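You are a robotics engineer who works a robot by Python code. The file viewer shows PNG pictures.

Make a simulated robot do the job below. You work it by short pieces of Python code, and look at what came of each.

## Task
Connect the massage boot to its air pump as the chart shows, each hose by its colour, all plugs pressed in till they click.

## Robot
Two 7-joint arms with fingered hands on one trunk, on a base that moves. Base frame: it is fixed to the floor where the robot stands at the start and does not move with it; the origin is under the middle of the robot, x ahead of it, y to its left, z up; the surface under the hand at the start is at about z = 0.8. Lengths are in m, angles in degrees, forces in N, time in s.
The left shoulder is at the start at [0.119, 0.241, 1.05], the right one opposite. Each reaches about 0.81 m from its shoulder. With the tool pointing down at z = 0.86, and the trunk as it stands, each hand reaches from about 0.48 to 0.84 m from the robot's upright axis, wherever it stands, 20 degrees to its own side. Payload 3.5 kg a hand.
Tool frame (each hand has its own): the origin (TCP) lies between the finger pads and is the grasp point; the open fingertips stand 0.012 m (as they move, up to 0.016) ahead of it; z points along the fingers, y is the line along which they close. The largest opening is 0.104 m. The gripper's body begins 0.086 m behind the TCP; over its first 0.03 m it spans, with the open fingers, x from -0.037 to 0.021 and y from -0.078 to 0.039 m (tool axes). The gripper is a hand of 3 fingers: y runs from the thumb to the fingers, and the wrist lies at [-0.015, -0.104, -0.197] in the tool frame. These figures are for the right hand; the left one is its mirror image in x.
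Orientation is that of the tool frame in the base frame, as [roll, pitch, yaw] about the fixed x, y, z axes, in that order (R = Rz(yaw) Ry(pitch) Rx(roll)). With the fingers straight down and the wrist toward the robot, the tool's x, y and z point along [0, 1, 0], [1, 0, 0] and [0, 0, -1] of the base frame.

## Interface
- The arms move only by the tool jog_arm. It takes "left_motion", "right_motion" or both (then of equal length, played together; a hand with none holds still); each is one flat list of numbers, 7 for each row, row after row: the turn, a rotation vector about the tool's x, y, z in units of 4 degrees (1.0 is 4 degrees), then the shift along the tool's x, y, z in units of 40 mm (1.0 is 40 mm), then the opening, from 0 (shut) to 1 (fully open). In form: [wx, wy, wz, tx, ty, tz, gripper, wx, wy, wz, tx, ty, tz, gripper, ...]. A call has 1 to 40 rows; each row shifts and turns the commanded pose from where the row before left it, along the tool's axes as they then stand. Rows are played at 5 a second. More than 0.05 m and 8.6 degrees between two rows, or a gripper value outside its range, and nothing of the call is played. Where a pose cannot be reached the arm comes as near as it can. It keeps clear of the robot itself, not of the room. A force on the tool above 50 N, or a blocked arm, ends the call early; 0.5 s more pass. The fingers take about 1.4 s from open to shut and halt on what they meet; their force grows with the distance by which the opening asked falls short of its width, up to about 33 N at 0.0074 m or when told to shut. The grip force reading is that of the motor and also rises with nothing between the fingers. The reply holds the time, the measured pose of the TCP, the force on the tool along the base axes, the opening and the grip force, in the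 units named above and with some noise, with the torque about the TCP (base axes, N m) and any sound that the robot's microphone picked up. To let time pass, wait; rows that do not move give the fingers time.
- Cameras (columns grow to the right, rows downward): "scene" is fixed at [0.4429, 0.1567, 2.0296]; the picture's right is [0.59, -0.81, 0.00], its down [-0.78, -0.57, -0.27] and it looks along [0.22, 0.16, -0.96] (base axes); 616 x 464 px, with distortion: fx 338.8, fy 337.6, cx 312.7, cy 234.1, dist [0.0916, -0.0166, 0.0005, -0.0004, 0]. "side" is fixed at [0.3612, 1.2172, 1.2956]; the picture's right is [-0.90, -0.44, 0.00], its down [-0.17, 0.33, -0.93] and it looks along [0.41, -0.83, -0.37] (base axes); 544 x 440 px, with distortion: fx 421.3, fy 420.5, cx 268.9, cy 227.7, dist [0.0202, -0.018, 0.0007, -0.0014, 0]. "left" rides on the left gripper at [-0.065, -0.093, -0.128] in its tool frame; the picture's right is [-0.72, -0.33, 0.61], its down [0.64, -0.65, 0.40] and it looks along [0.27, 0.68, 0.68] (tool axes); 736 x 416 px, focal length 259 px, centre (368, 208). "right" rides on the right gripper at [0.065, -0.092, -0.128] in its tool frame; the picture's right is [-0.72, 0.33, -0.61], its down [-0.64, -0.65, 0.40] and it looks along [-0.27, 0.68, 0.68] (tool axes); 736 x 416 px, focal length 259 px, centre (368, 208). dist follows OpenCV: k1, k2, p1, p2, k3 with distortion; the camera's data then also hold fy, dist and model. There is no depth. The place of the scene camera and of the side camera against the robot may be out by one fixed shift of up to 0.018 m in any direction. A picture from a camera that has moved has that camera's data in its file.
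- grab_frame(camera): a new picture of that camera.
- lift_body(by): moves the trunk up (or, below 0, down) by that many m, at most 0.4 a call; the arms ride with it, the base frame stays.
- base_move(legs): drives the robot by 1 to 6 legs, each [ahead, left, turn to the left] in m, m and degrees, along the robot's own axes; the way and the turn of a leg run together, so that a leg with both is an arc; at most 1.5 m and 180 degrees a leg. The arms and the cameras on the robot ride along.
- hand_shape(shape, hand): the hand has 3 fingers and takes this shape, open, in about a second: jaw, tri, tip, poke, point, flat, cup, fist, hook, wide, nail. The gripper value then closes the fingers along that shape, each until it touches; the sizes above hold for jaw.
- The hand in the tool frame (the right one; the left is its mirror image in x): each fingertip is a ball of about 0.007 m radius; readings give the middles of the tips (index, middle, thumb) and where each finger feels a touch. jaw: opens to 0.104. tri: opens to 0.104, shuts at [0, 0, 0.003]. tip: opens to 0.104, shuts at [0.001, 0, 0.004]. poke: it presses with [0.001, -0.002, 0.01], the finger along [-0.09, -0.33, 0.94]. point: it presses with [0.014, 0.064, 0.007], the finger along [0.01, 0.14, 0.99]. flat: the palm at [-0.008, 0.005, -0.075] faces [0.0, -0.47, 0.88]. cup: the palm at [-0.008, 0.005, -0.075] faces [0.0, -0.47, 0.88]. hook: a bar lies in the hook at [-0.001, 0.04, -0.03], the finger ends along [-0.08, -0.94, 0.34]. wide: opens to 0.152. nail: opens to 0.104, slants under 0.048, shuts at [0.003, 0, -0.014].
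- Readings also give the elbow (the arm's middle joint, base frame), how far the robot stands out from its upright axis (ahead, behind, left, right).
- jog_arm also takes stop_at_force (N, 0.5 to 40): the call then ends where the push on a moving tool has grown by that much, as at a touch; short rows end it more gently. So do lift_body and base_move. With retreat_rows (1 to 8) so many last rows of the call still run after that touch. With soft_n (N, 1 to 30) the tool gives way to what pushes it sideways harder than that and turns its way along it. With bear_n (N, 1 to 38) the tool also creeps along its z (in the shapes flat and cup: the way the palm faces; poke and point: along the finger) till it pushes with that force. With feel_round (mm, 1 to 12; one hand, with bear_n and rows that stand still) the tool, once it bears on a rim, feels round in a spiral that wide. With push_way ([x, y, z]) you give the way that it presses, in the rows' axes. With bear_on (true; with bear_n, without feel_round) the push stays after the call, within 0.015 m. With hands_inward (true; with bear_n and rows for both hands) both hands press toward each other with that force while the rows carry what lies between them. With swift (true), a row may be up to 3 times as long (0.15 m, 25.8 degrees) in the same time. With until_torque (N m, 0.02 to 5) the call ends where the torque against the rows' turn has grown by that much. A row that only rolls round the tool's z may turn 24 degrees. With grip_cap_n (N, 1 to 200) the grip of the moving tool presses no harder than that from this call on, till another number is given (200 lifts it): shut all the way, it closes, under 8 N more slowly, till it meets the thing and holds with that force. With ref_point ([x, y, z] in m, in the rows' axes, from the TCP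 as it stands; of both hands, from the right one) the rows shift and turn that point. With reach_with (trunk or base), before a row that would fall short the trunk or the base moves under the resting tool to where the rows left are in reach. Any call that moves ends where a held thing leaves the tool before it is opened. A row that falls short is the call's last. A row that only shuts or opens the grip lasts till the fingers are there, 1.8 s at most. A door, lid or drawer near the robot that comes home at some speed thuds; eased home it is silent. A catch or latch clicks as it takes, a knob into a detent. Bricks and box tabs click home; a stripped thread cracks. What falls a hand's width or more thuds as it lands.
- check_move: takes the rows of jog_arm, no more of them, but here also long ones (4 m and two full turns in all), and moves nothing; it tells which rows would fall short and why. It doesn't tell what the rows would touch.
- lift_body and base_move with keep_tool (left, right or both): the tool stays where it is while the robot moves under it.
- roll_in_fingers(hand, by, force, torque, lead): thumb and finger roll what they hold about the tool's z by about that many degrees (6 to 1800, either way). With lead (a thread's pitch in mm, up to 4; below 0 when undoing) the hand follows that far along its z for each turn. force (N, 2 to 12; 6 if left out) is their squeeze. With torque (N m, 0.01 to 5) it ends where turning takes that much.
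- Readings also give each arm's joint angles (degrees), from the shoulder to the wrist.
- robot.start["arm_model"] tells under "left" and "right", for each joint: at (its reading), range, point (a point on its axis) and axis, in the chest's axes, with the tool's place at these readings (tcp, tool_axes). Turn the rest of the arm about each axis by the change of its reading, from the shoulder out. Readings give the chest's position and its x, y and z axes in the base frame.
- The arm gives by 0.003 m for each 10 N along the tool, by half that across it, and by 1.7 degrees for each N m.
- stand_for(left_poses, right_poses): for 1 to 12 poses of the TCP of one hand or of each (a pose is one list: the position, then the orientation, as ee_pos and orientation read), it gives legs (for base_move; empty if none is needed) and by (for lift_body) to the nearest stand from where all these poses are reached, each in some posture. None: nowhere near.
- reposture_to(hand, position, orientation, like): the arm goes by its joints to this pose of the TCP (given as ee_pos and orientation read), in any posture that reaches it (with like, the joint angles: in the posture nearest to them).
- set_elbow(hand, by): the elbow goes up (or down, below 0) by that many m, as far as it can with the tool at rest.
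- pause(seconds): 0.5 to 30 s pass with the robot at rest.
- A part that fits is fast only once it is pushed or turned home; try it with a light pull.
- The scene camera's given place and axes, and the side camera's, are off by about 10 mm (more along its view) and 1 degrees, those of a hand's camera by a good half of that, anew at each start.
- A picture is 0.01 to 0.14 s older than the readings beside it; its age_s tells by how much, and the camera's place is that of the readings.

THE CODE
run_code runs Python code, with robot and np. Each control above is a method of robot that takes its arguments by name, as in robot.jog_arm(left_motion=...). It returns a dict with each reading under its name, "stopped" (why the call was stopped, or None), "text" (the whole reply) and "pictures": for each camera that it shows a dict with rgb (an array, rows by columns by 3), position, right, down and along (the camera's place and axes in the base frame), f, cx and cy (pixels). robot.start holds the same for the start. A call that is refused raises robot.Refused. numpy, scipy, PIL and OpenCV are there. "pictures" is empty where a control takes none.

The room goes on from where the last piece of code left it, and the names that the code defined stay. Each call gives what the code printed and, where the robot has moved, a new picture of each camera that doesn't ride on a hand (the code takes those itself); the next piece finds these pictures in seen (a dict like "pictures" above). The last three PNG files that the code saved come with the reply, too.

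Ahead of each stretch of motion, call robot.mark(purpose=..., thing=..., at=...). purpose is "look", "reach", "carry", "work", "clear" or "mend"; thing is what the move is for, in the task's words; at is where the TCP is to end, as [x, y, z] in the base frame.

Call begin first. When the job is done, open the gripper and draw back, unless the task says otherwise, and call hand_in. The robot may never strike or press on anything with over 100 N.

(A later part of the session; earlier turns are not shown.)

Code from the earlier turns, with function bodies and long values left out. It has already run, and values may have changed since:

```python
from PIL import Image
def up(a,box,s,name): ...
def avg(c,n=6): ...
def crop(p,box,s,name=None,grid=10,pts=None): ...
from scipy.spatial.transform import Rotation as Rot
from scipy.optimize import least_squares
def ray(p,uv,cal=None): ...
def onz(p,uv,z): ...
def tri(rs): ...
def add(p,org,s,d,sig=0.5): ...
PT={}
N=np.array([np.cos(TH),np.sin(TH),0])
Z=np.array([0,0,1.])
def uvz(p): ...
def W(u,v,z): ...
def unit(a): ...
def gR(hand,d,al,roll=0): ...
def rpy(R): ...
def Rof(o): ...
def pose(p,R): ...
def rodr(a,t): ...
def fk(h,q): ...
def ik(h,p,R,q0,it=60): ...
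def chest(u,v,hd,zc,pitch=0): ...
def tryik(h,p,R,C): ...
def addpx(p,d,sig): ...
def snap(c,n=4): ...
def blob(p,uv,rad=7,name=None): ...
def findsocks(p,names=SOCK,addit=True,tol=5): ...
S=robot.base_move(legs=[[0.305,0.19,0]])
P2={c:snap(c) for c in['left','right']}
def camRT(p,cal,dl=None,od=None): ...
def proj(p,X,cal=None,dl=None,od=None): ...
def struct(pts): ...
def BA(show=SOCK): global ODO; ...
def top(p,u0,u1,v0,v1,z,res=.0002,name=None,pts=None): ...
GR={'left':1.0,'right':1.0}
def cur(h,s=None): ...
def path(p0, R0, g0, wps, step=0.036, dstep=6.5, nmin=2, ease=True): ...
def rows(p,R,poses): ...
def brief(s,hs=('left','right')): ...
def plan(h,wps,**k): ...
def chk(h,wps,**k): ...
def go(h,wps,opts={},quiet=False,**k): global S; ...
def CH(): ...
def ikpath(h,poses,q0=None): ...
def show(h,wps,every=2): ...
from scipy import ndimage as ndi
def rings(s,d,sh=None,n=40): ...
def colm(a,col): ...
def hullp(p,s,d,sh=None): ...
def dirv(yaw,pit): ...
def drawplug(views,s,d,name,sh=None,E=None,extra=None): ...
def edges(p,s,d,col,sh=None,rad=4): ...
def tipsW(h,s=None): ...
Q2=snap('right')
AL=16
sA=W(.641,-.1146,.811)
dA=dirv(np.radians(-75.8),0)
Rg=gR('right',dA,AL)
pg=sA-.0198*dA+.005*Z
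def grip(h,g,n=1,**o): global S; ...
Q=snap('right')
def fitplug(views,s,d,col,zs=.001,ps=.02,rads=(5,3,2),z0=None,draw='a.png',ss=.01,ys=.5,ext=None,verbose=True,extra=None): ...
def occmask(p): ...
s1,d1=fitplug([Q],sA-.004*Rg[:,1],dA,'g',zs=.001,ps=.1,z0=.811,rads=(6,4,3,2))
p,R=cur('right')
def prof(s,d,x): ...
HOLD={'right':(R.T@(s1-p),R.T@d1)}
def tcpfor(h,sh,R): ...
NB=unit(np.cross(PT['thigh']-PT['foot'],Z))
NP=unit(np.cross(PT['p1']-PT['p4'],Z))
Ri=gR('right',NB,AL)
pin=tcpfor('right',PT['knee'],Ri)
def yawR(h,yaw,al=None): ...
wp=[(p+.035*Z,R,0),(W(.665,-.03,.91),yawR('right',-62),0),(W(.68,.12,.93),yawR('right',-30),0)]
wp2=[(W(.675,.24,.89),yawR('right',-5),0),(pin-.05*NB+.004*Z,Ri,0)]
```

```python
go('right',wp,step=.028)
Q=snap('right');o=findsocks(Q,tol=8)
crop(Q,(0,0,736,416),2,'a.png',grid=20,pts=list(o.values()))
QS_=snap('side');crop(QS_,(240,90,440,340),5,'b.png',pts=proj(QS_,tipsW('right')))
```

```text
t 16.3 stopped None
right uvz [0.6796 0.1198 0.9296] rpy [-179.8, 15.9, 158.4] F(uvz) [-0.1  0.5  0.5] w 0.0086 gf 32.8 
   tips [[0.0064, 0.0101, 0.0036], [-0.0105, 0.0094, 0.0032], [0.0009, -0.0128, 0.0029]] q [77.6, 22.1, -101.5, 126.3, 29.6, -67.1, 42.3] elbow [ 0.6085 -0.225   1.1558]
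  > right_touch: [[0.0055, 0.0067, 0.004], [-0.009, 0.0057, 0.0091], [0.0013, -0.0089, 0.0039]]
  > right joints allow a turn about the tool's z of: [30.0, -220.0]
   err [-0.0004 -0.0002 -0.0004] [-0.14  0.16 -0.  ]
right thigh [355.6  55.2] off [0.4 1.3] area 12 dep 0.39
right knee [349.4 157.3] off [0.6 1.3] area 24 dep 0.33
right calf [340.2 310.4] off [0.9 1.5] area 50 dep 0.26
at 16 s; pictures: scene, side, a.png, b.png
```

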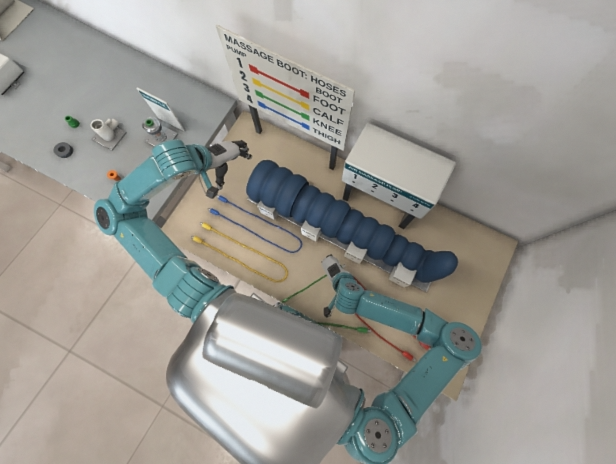

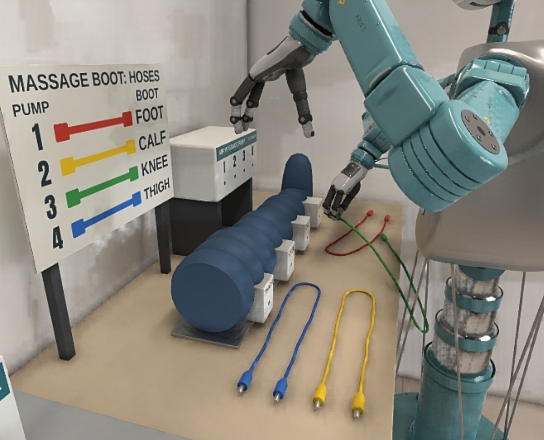

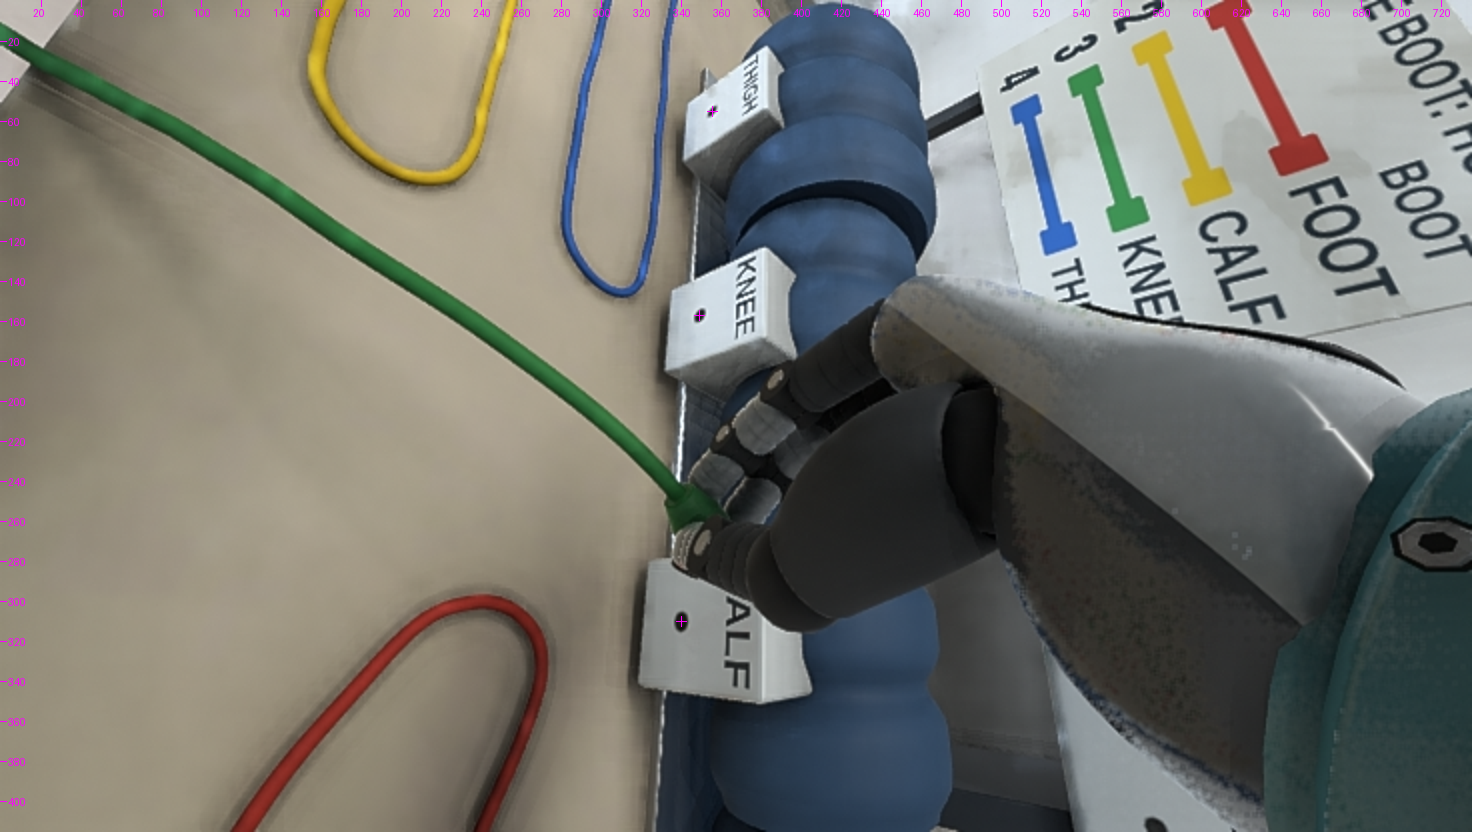

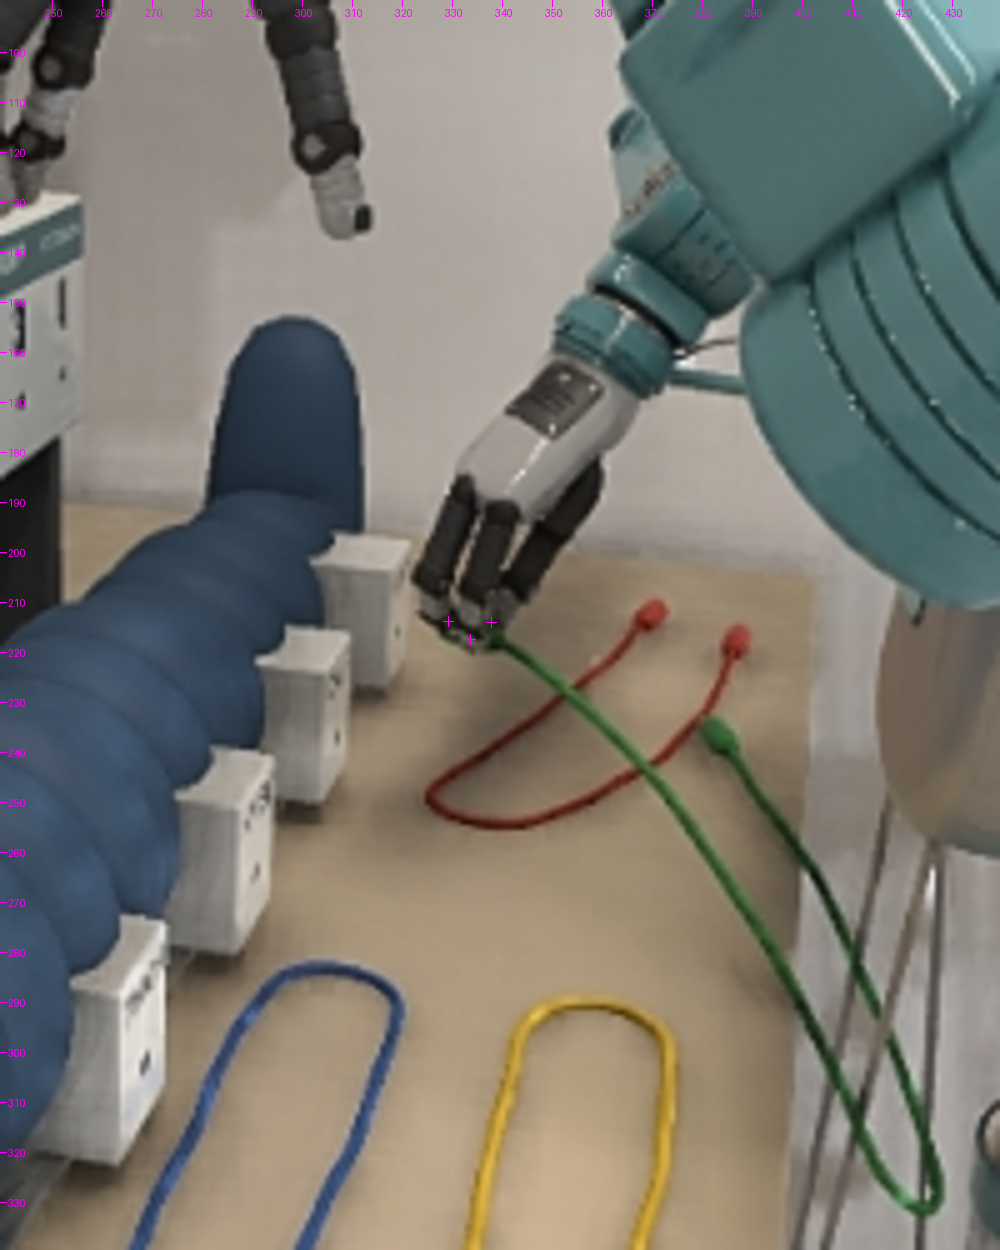

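```python
BA(['knee','calf'])
occmask(Q);p,R=cur('right')
s1,d1=fitplug([Q],p+R@HOLD['right'][0],R@HOLD['right'][1],'g',zs=.003,ss=.003,ps=.2,rads=(6,4,3,2),draw=None)
print('tool',R.T@(s1-p),R.T@d1,[np.round(prof(s1,d1,t),4) for t in tipsW('right')])
QC=snap('scene',8);QL=snap('left')
drawplug([Q,QS_,QC],s1,d1,'a.png',extra=tipsW('right'))
crop(QC,(260,235,440,375),7,'b.png')
crop(QL,(0,0,736,416),2,'c.png',pts=proj(QL,s1))
```

```text
calf [0.7575 0.0876 0.8431] [0.0009 0.0008 0.0011] maxres 0.6
knee [0.7566 0.2676 0.8432] [0.0009 0.0009 0.0011] maxres 0.3
scene [ 0.3353 -0.1365 -0.9427] [-0.0011 -0.0119 -0.0162] [0.0071 0.0091 0.0038]
side [ 0.0798  0.4463 -0.2981] [-0.0005 -0.0067 -0.0011] [0.004  0.0034 0.0028]
left [-0.0649 -0.4734 -0.1078] [-0.0005 -0.0022  0.0117] [0.0012 0.0012 0.0015]
right [-0.0356  0.3364 -0.5822] [0.0023 0.0006 0.0007] [0.0009 0.0011 0.0011]
odo [-0.     -0.0012  0.0013] rms 0.4504432289527818
shoulder [0.6953 0.1073 0.9251] yaw -33.9 pitch 4.8 sd [0.0022 0.0021 0.0023] [8.2 7.9] n [15] rms 0.43
tool [-0.0179 -0.003   0.0098] [-0.979  -0.0685  0.1919] [array([0.0258, 0.0114]), array([0.0093, 0.0128]), array([0.019 , 0.0116])]
at 16 s; pictures: a.png, b.png, c.png
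```

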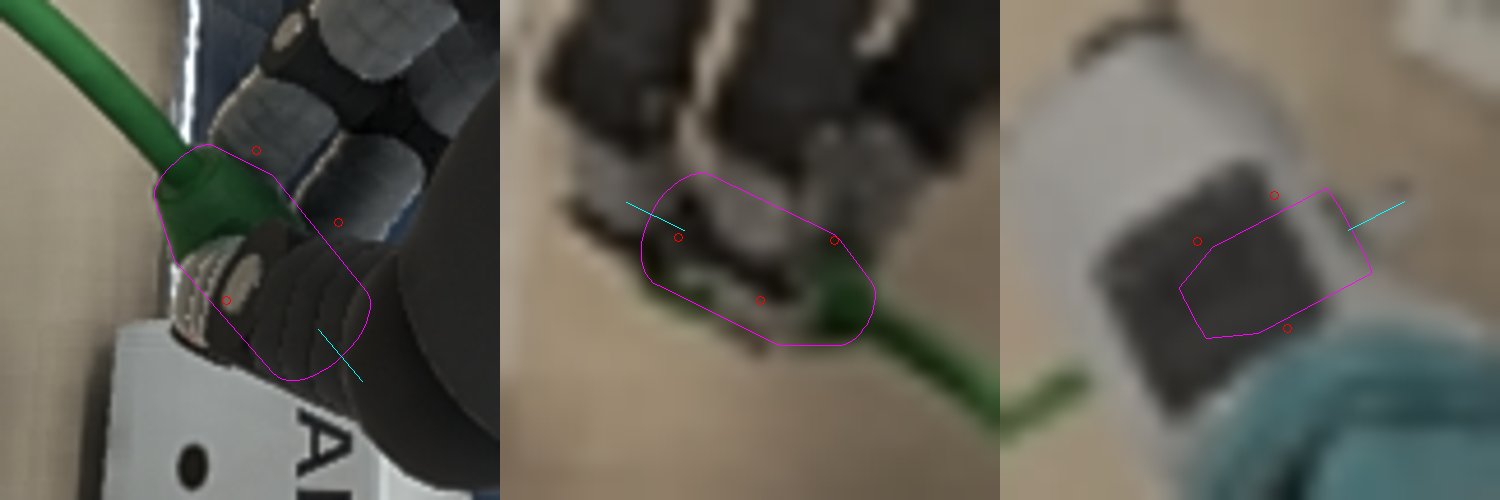

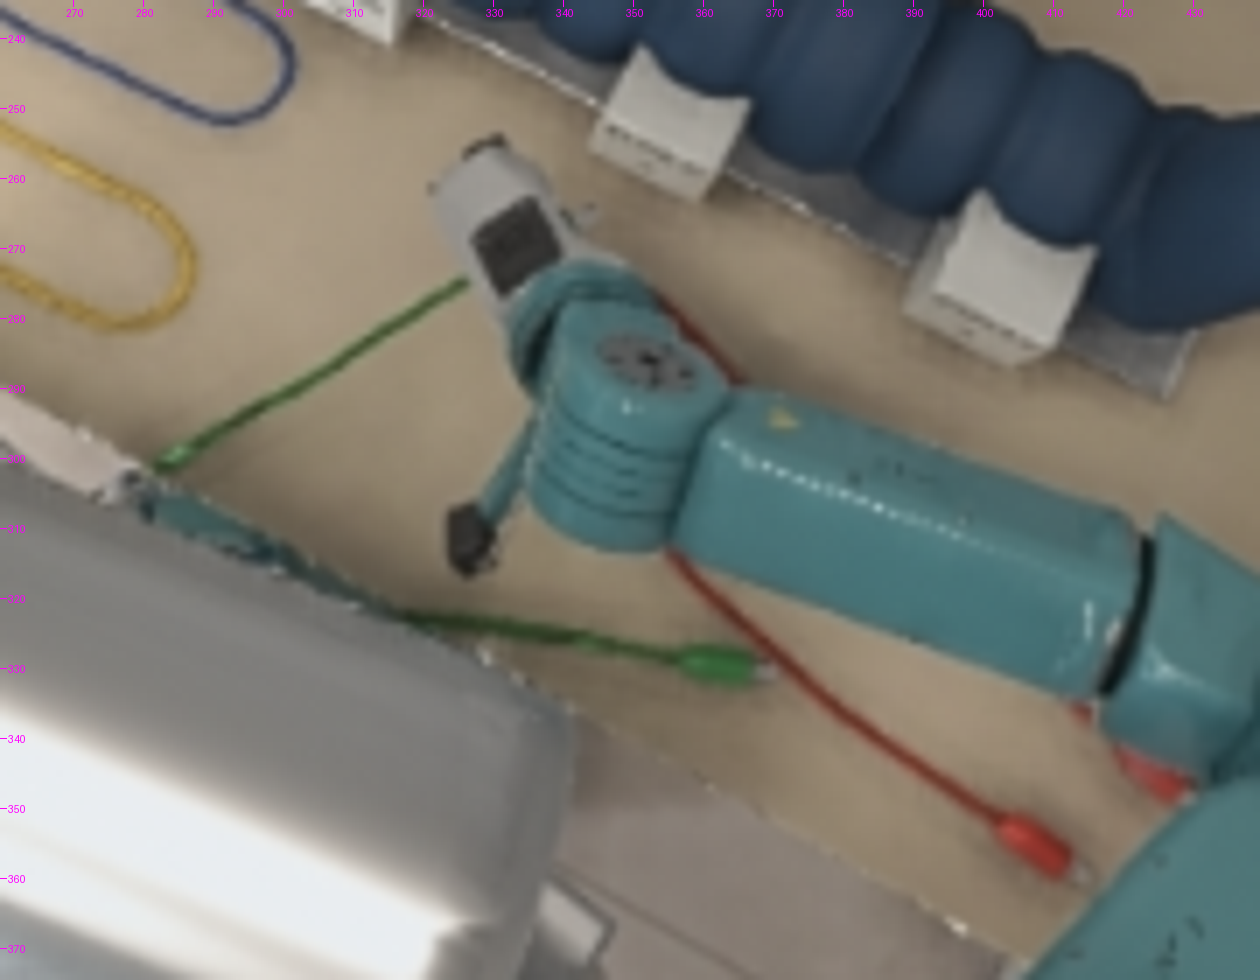

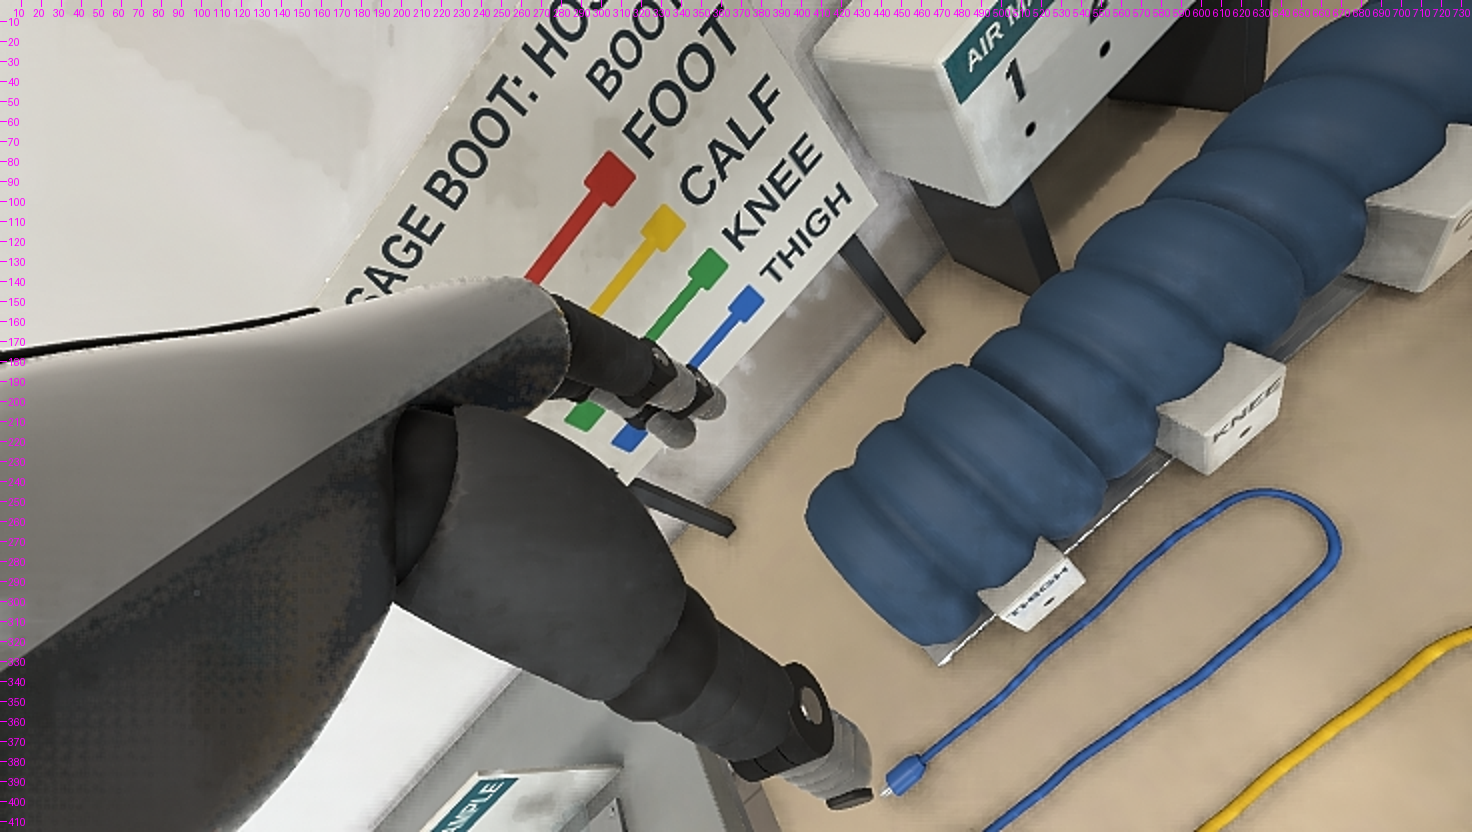

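```python
HOLD['right']=(np.array([-.0182,-.0025,.0102]),unit([-.965,-.02,.26]))
NB=unit(np.cross(PT['thigh']-PT['foot'],Z)*[1,1,0]);NP=unit(np.cross(PT['p1']-PT['p4'],Z)*[1,1,0])
Ri=gR('right',NB,AL);pin=tcpfor('right',PT['knee'],Ri)
wp2=[(W(.692,.235,.885),yawR('right',-8),0),(pin-.032*NB,Ri,0)]
go('right',wp2,step=.026)
def look(cs,n=4):
    global L
    L={c:snap(c,n if c in('left','right') else 8) for c in cs};return L
look(['right','left','side','scene'])
p,R=cur('right');s1,d1=p+R@HOLD['right'][0],R@HOLD['right'][1]
drawplug([L[c] for c in L],s1,d1,'a.png',extra=list(tipsW('right'))+[PT['knee']])
crop(L['right'],(0,0,736,416),2,'b.png',grid=20,pts=proj(L['right'],PT['knee']))
```

```text
t 18.6 stopped stopped in row 9 (right hand): the held thing left the tool; the commanded pose is now the measured one
right uvz [0.7031 0.2665 0.8565] rpy [-179.9, 16.1, -172.9] F(uvz) [-0.3 -0.2  0.1] w 0.0 gf 23.3 
   tips [[0.0053, 0.0045, 0.0037], [-0.0103, 0.0033, 0.0039], [0.0001, -0.0054, 0.0028]] q [74.7, -2.7, -108.0, 88.2, 47.5, -37.6, 7.8] elbow [ 0.628  -0.1008  1.1406]
  > right joints allow a turn about the tool's z of: [80.0, -70.0]
  > stopped in row 9 (right hand): the held thing left the tool; the commanded pose is now the measured one
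   err [-0.0012 -0.0032  0.0085] [-0.08 -0.11 -1.58]
at 19 s; pictures: scene, side, a.png, b.png
```

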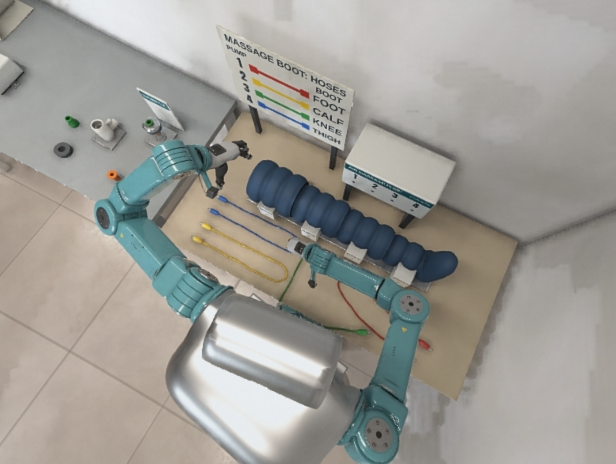

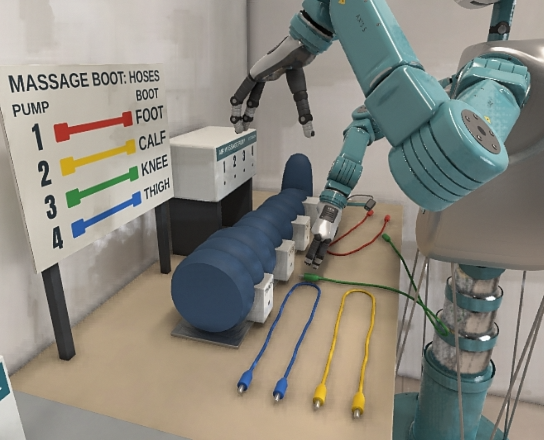

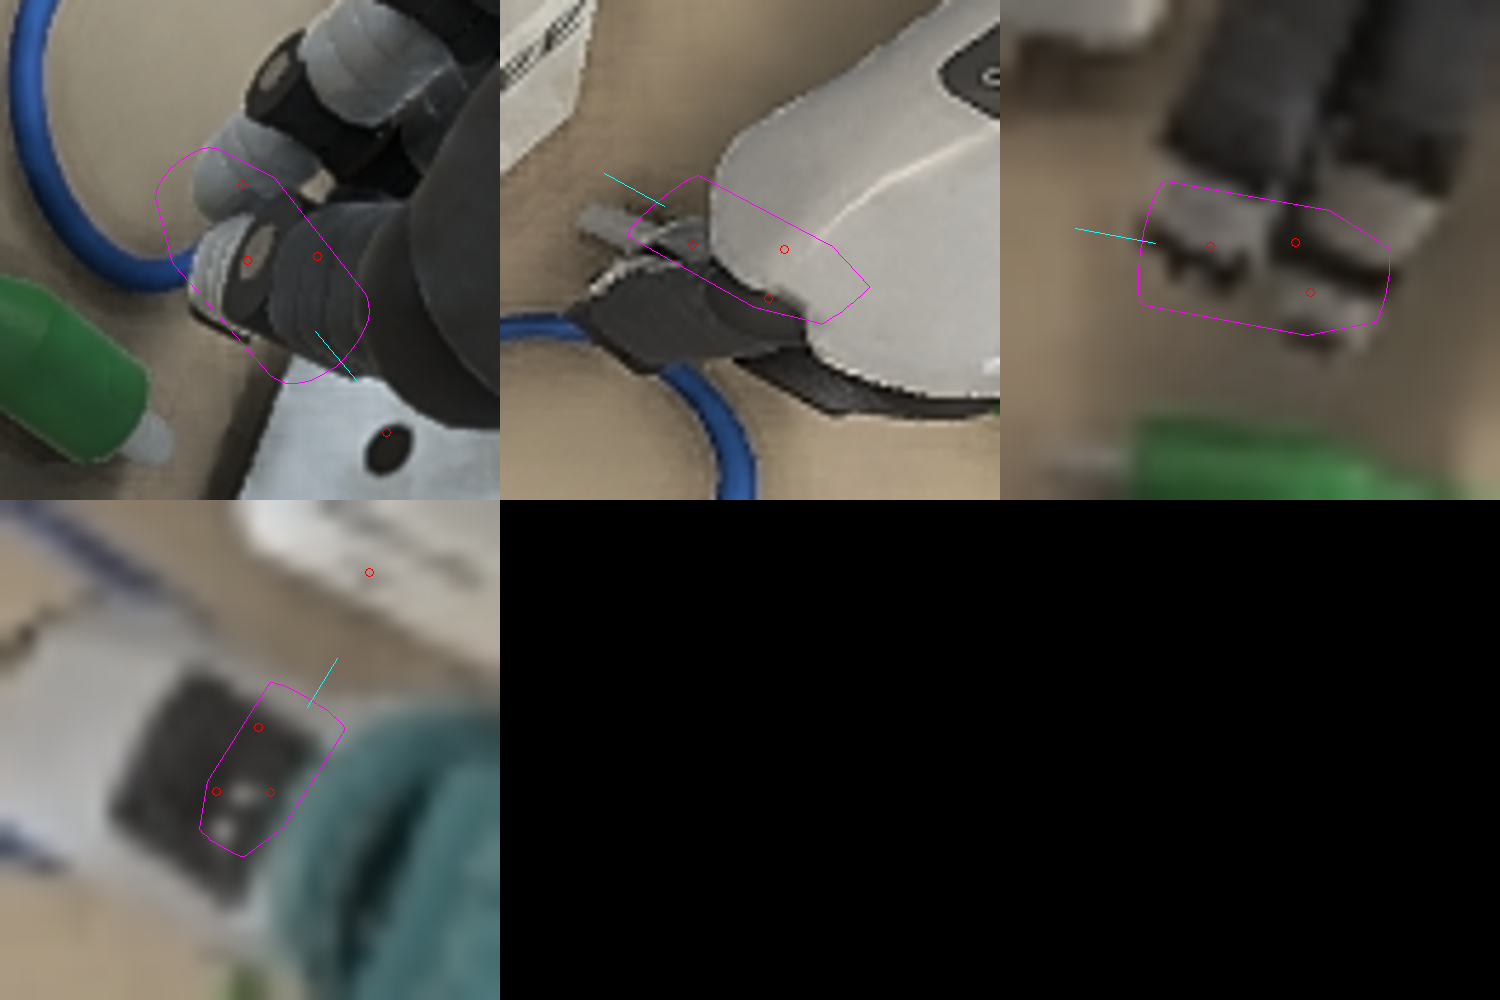

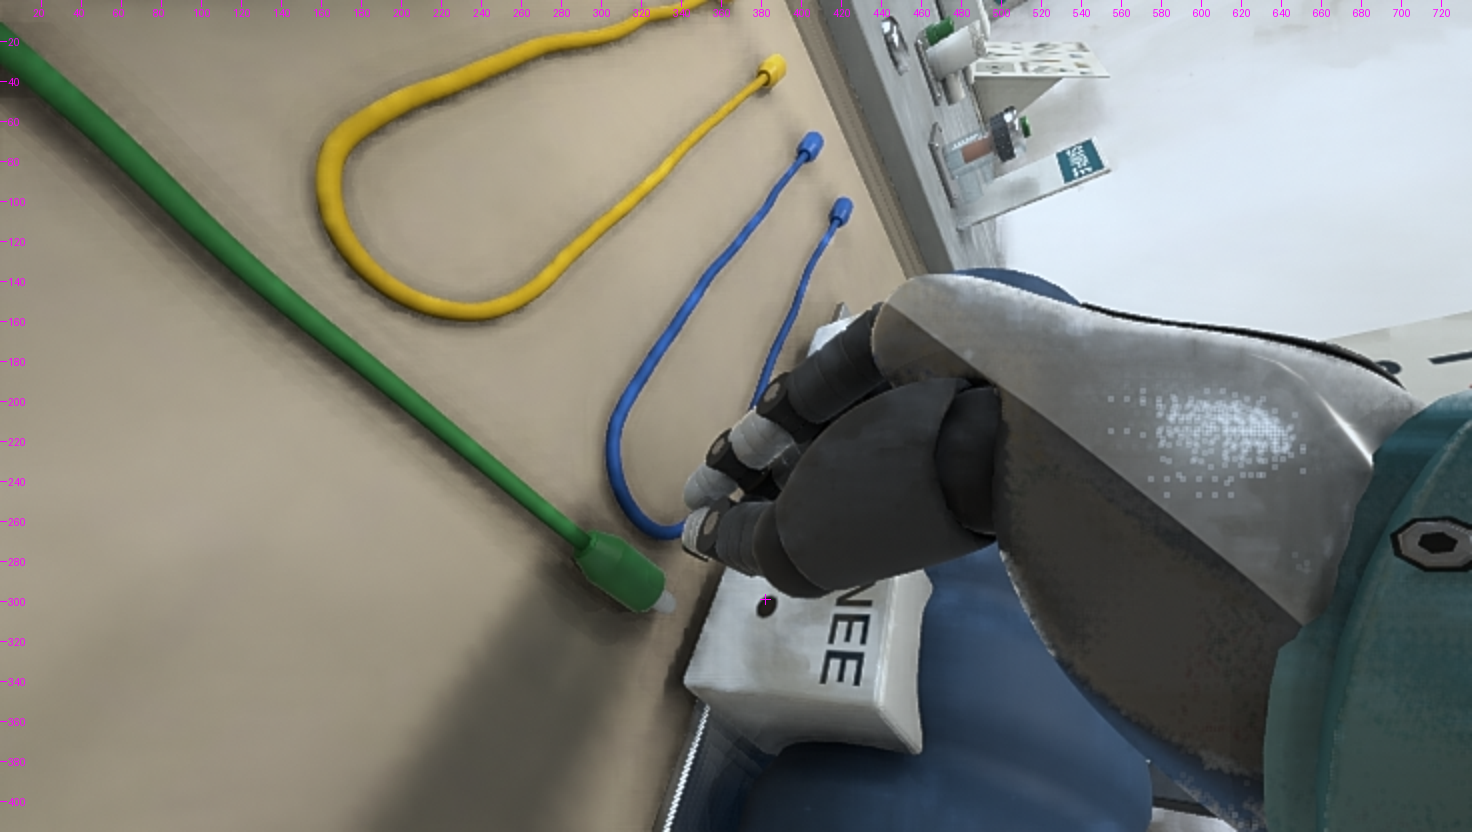

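```python
findsocks(L['right'],['knee'],tol=8);findsocks(L['left'],['knee','p1','p2'],tol=5)
BA(['knee','calf'])
g0=onz(L['right'],(327,298),.809);print(uvz(g0))
occmask(L['right'])
s1,d1=fitplug([L['right'],L['side']],g0,N,'g',zs=.002,ps=.05,z0=.81,rads=(8,5,3,2))
im=top(L['right'],.62,.77,.20,.33,.803,name='b.png',pts=[s1,s1-.033*d1])
top(P2['left'],.62,.77,.20,.33,.803,name='c.png',pts=[s1,s1-.033*d1])
```

```text
right knee [383. 303.] off [0.5 3.8] area 85 dep 0.20
left knee [622.  215.4] off [0.1 0.5] area 9 dep 0.37
left p1 [514.4  64.4] off [-0.2  0.6] area 23 dep 0.38
left p2 [551.6  24.4] off [-0.2  0.7] area 25 dep 0.37
calf [0.7587 0.0875 0.8426] [0.0007 0.0008 0.0011] maxres 0.6
knee [0.7581 0.2673 0.8426] [0.0007 0.0009 0.0011] maxres 0.3
scene [ 0.3647 -0.1541 -0.8623] [-0.0001 -0.0123 -0.0159] [0.0071 0.0092 0.0038]
side [-0.0098  0.5277 -0.2724] [-0.0033 -0.0081 -0.0021] [0.0038 0.0034 0.0027]
left [ 0.0401 -0.4514 -0.0656] [-0.0007 -0.0028  0.0136] [0.0011 0.0011 0.0013]
right [-0.1009  0.3625 -0.5149] [ 0.0024 -0.0001  0.0023] [0.0009 0.001  0.001 ]
odo [-0.0004 -0.0007  0.0014] rms 0.47601825845323825
[0.7329 0.256  0.809 ]
shoulder [0.7278 0.2559 0.8085] yaw 5.3 pitch 0.5 sd [0.0003 0.0003 0.0005] [0.9 1.5] n [72, 24] rms 0.31
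at 19 s; pictures: a.png, b.png, c.png
```

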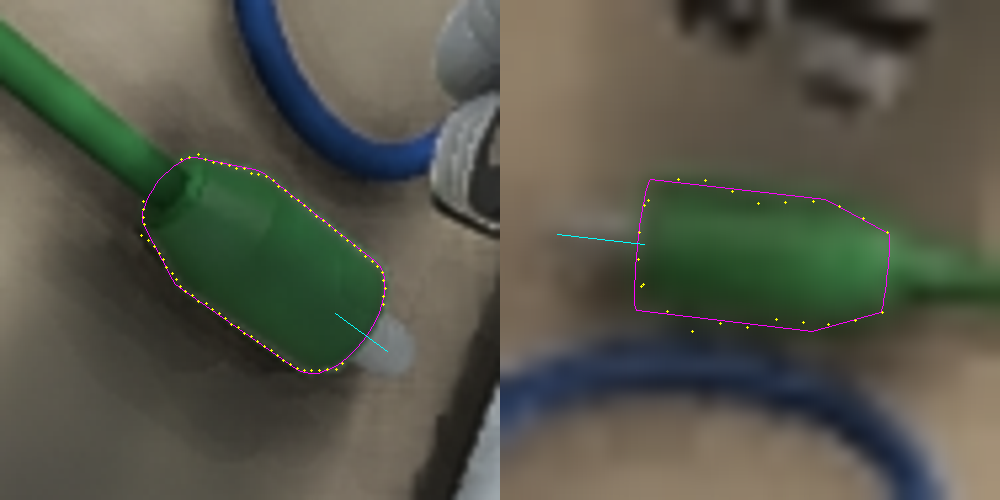

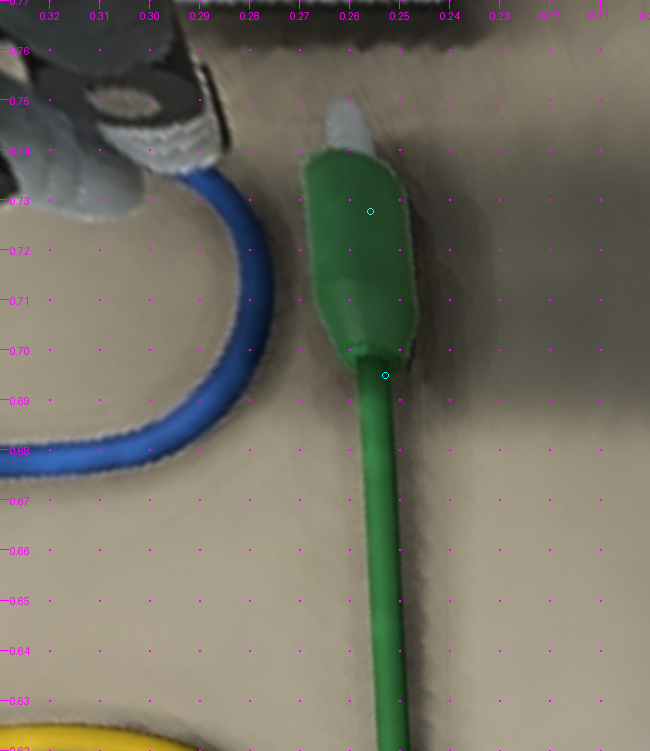

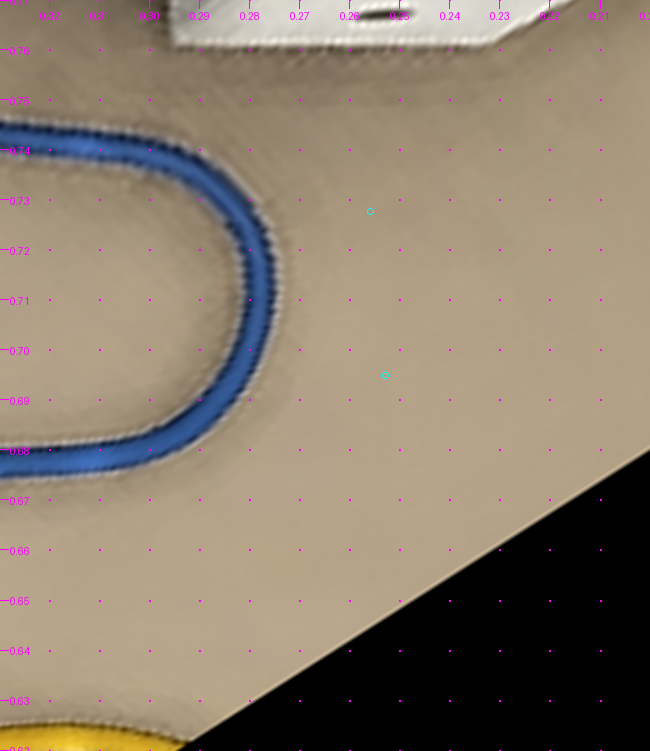

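```python
AL=15;ZT=.800;ZG=ZT+.0122
d1=unit(d1*[1,1,0]);Rg=gR('right',d1,AL);pg=s1-.0205*d1;pg[2]=ZG
robot.mark(purpose='mend',thing='green hose plug',at=[float(a) for a in pg])
y=Rg[:,1]
go('right',[(pg+.022*Z-.001*y,Rg,.25),(pg+.008*Z-.0025*y,Rg,.25),(pg-.006*y,Rg,.25)],step=.009)
print([uvz(t) for t in tipsW('right')])
Q=snap('right');crop(Q,(270,150,450,340),5,'a.png',pts=proj(Q,tipsW('right')))
```

```text
t 20.5 stopped None
right uvz [0.7091 0.2486 0.8138] rpy [179.7, 15.2, -166.6] F(uvz) [0.4 0.5 4.7] w 0.0259 gf 0.2 
   tips [[0.0062, 0.0195, 0.004], [-0.0105, 0.0198, 0.0038], [-0.0006, -0.02, 0.0033]] q [70.9, -0.8, -109.6, 81.4, 58.5, -29.7, -11.6] elbow [ 0.623  -0.1113  1.1156]
  > right_touch: [[0.0088, 0.0211, 0.0121], -, -]
  > right joints allow a turn about the tool's z of: [80.0, -60.0]
   err [0.0012 0.0005 0.0016] [ 0.33 -0.13 -0.2 ]
[array([0.7025, 0.2676, 0.8084]), array([0.7184, 0.2693, 0.813 ]), array([0.7123, 0.2288, 0.8107])]
at 21 s; pictures: scene, side, a.png
```

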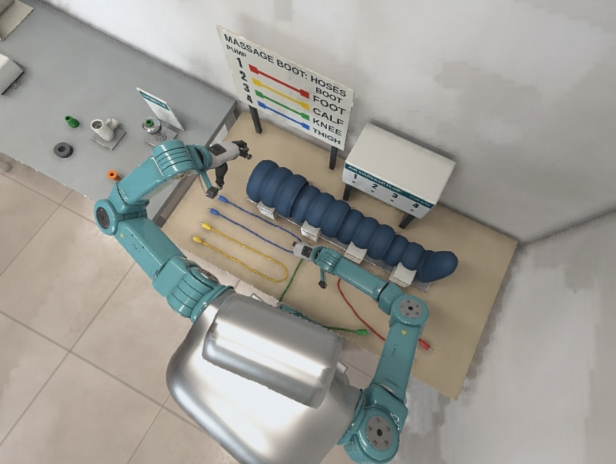

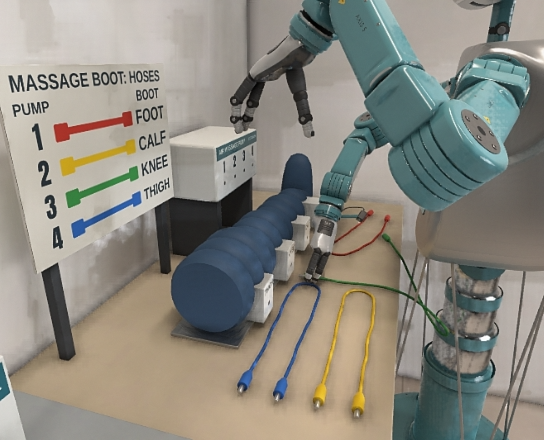

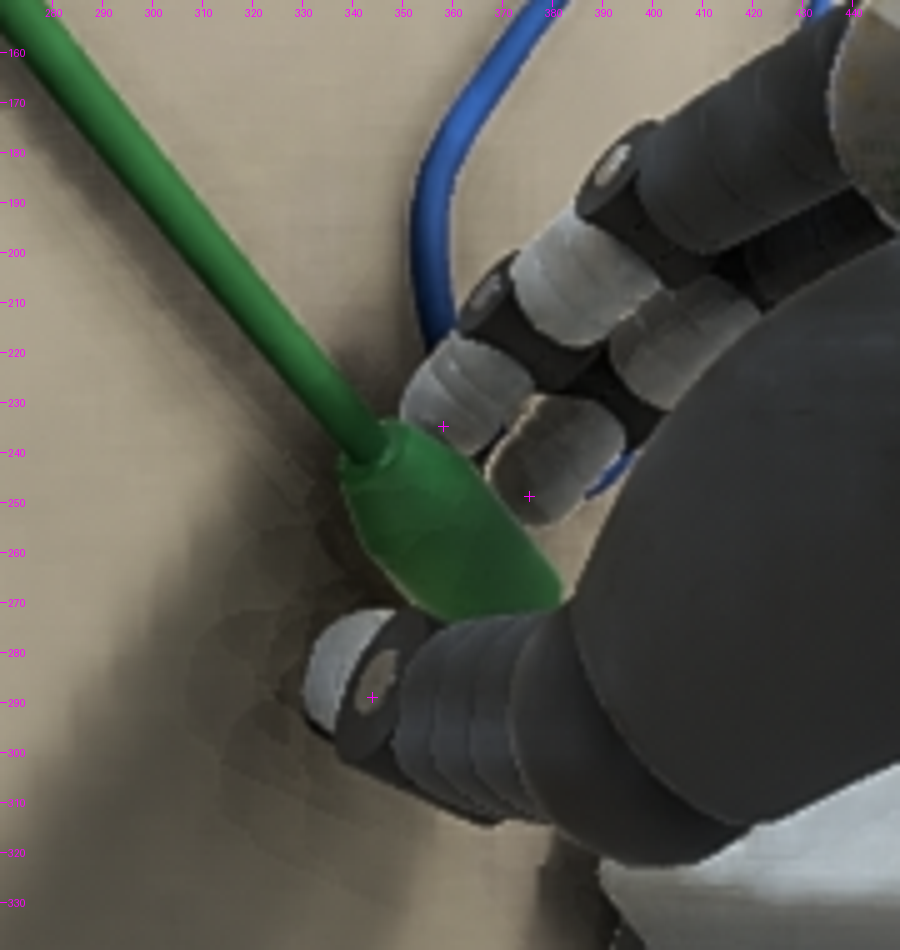

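```python
CMD={'right':(pg-.006*y,Rg),'left':cur('left')}
def plan(h,wps,**k):
    p,R=CMD[h];return rows(p,R,path(p,R,GR[h],wps,**k))
def upd(h,tp,tR):
    p,R=cur(h);F=np.linalg.norm(S.get(h+'_mean force',S[h+'_contact_force']))
    if S['stopped']: CMD[h]=(p,R)
    elif F>1.8: CMD[h]=(tp,tR)
    else: CMD[h]=(tp+.6*(p-tp),Rot.from_rotvec(.6*Rot.from_matrix(R@tR.T).as_rotvec()).as_matrix()@tR)
def go(h,wps,opts={},quiet=False,hold=0,**k):
    global S
    r=plan(h,wps,**k)+[0,0,0,0,0,0,wps[-1][2]]*hold;S=robot.jog_arm(**{h+'_motion':r},**opts);GR[h]=wps[-1][2];upd(h,*wps[-1][:2])
    if not quiet:
        brief(S,[h]);p,R=cur(h);print('   err',uvz(p-wps[-1][0]),np.round(np.degrees(Rot.from_matrix(R@wps[-1][1].T).as_rotvec()),2))
AL=12
Rg=gR('right',d1,AL,3);pg=s1-.0205*d1-.005*y;pg[2]=.8120
go('right',[(pg,Rg,.25)],step=.009)
grip('right',0.,grip_cap_n=10)
print([uvz(t) for t in tipsW('right')])
Q=snap('right');crop(Q,(270,150,450,340),5,'a.png',pts=proj(Q,tipsW('right')))
```

```text
t 21.6 stopped None
right uvz [0.708  0.248  0.8134] rpy [177.3, 12.0, -167.2] F(uvz) [ 0.4 -0.4  3.6] w 0.0263 gf 0.1 
   tips [[0.0062, 0.0195, 0.004], [-0.0105, 0.0198, 0.0038], [-0.0001, -0.0202, 0.0033]] q [71.4, -0.4, -110.2, 79.3, 68.8, -26.3, -18.8] elbow [ 0.6229 -0.1118  1.1181]
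  > right_touch: [-, -, [0.0033, -0.0234, 0.0118]]
  > right joints allow a turn about the tool's z of: [0.0, 0.0]
   err [ 0.0002 -0.001   0.0014] [-0.35 -0.1  -0.32]
t 22.8 stopped None
right uvz [0.7086 0.2482 0.8135] rpy [177.3, 12.0, -167.2] F(uvz) [-0.3 -0.9  4.4] w 0.0116 gf 10.0 
   tips [[0.0059, 0.0128, 0.0041], [-0.0108, 0.0127, 0.0041], [-0.0008, -0.0146, 0.0021]] q [71.5, -0.5, -110.2, 79.2, 68.9, -26.3, -18.9] elbow [ 0.6229 -0.1118  1.1181]
  > left_mean force: [-0.05, -0.32, 0.3]
  > right_mean force: [0.01, -1.27, 4.67]
  > right_touch: [[0.0052, 0.0086, 0.0053], [-0.0112, 0.0083, 0.0055], [-0.0001, -0.0114, 0.0064]]
  > right joints allow a turn about the tool's z of: [0.0, 0.0]
[array([0.7025, 0.2608, 0.8089]), array([0.7188, 0.262 , 0.8123]), array([0.711 , 0.2339, 0.8109])]
at 23 s; pictures: scene, side, a.png
```

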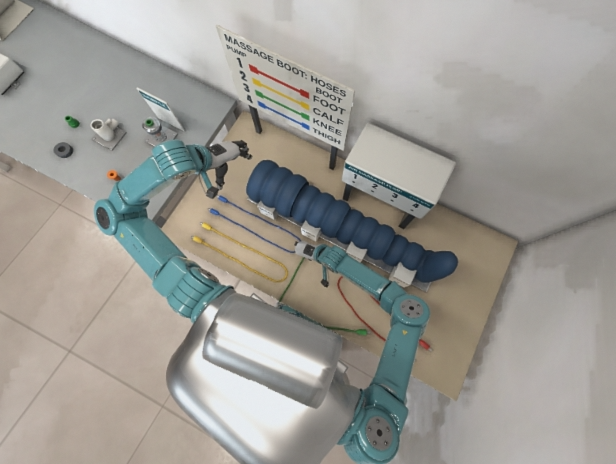

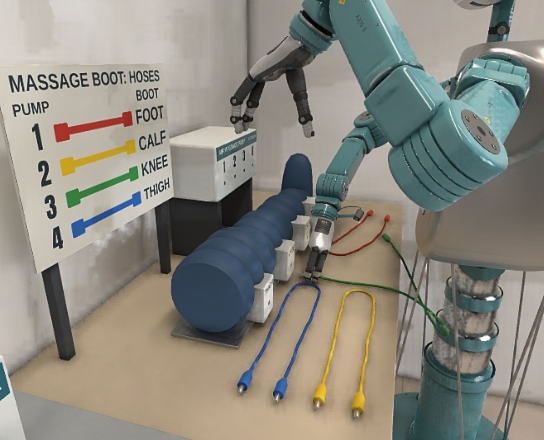

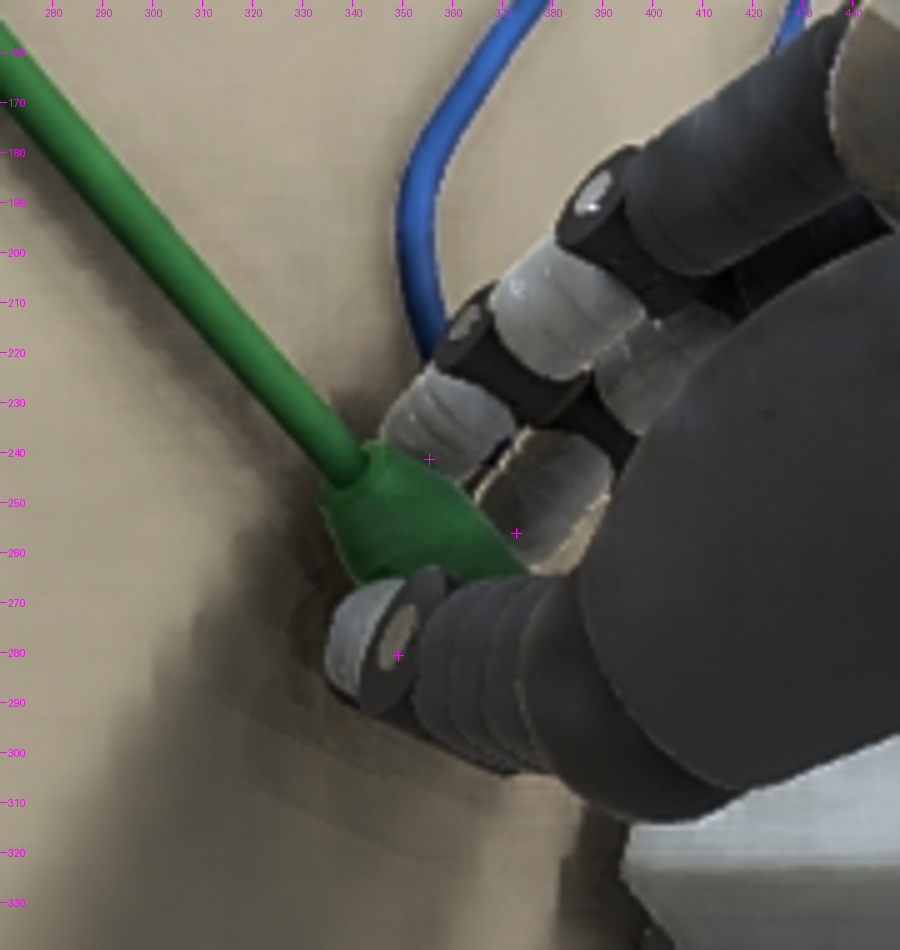

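```python
fr=[robot.grab_frame(camera='right')['pictures']['right'] for _ in range(12)]
print(np.std([f['position'] for f in fr],0),np.std([f['along'] for f in fr],0))
p,R=cur('right');print(R.T@(np.mean([f['position'] for f in fr],0)-p),[R.T@np.mean([f[k] for f in fr],0) for k in('right','down','along')])
def toolcam(h,rgb=None):
    m=np.array([1,1,1.]) if h=='right' else np.array([-1,1,1.])
    return dict(name=h,position=np.array([.0653,-.0925,-.1283])*m,right=np.array([-.7198,.3252,-.6133])*m*(1 if h=='right' else -1),down=np.array([-.6398,-.6535,.4045])*m,along=np.array([-.2692,.6836,.6784])*m,f=259.2,cx=368.,cy=208.,rgb=rgb)
TC={h:toolcam(h) for h in('left','right')}
T=np.array([[0.0063, 0.0344, 0.004], [-0.0111, 0.0218, 0.0038],[0.006, 0.0582, 0.003], [-0.0104, 0.0592, 0.0039]])
print(proj(TC['right'],T));print(proj(TC['right'],T,np.zeros(6)))
print(proj(TC['right'],np.array(S['right_fingertips'])),proj(Q,tipsW('right')))
T2=np.array([[-0.0053, 0.0581, 0.0031], [0.0113, 0.0596, 0.0043]]);print(proj(TC['left'],T2))
im=Image.new('RGB',(1500,700))
im.paste(crop(Q2,(350,200,400,260),10,pts=proj(TC['right'],T[:2])),(0,0))
im.paste(crop(P2['right'],(360,175,410,235),10,pts=proj(TC['right'],T[2:])),(500,0))
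im.paste(crop(P2['left'],(320,175,370,235),10,pts=proj(TC['left'],T2)),(1000,0));im.save('a.png')
```

```text
[0. 0. 0.] [0. 0. 0.]
[ 0.0653 -0.0924 -0.1285] [array([-0.7198,  0.3246, -0.6136]), array([-0.6402, -0.6519,  0.4063]), array([-0.2681,  0.6853,  0.6772])]
[[366.0528 218.4845]
 [377.7218 245.6904]
 [377.0072 197.8552]
 [390.7711 210.7322]]
[[370.9968 218.7401]
 [382.8408 245.527 ]
 [381.408  198.2534]
 [395.0758 210.873 ]]
[[355.8394 240.629 ]
 [373.2122 255.4179]
 [349.6439 279.7334]] [[355.4845 241.3851]
 [372.8664 256.1691]
 [349.2696 280.5282]]
[[355.0072 202.2509]
 [340.371  215.4597]]
at 23 s; pictures: a.png
```

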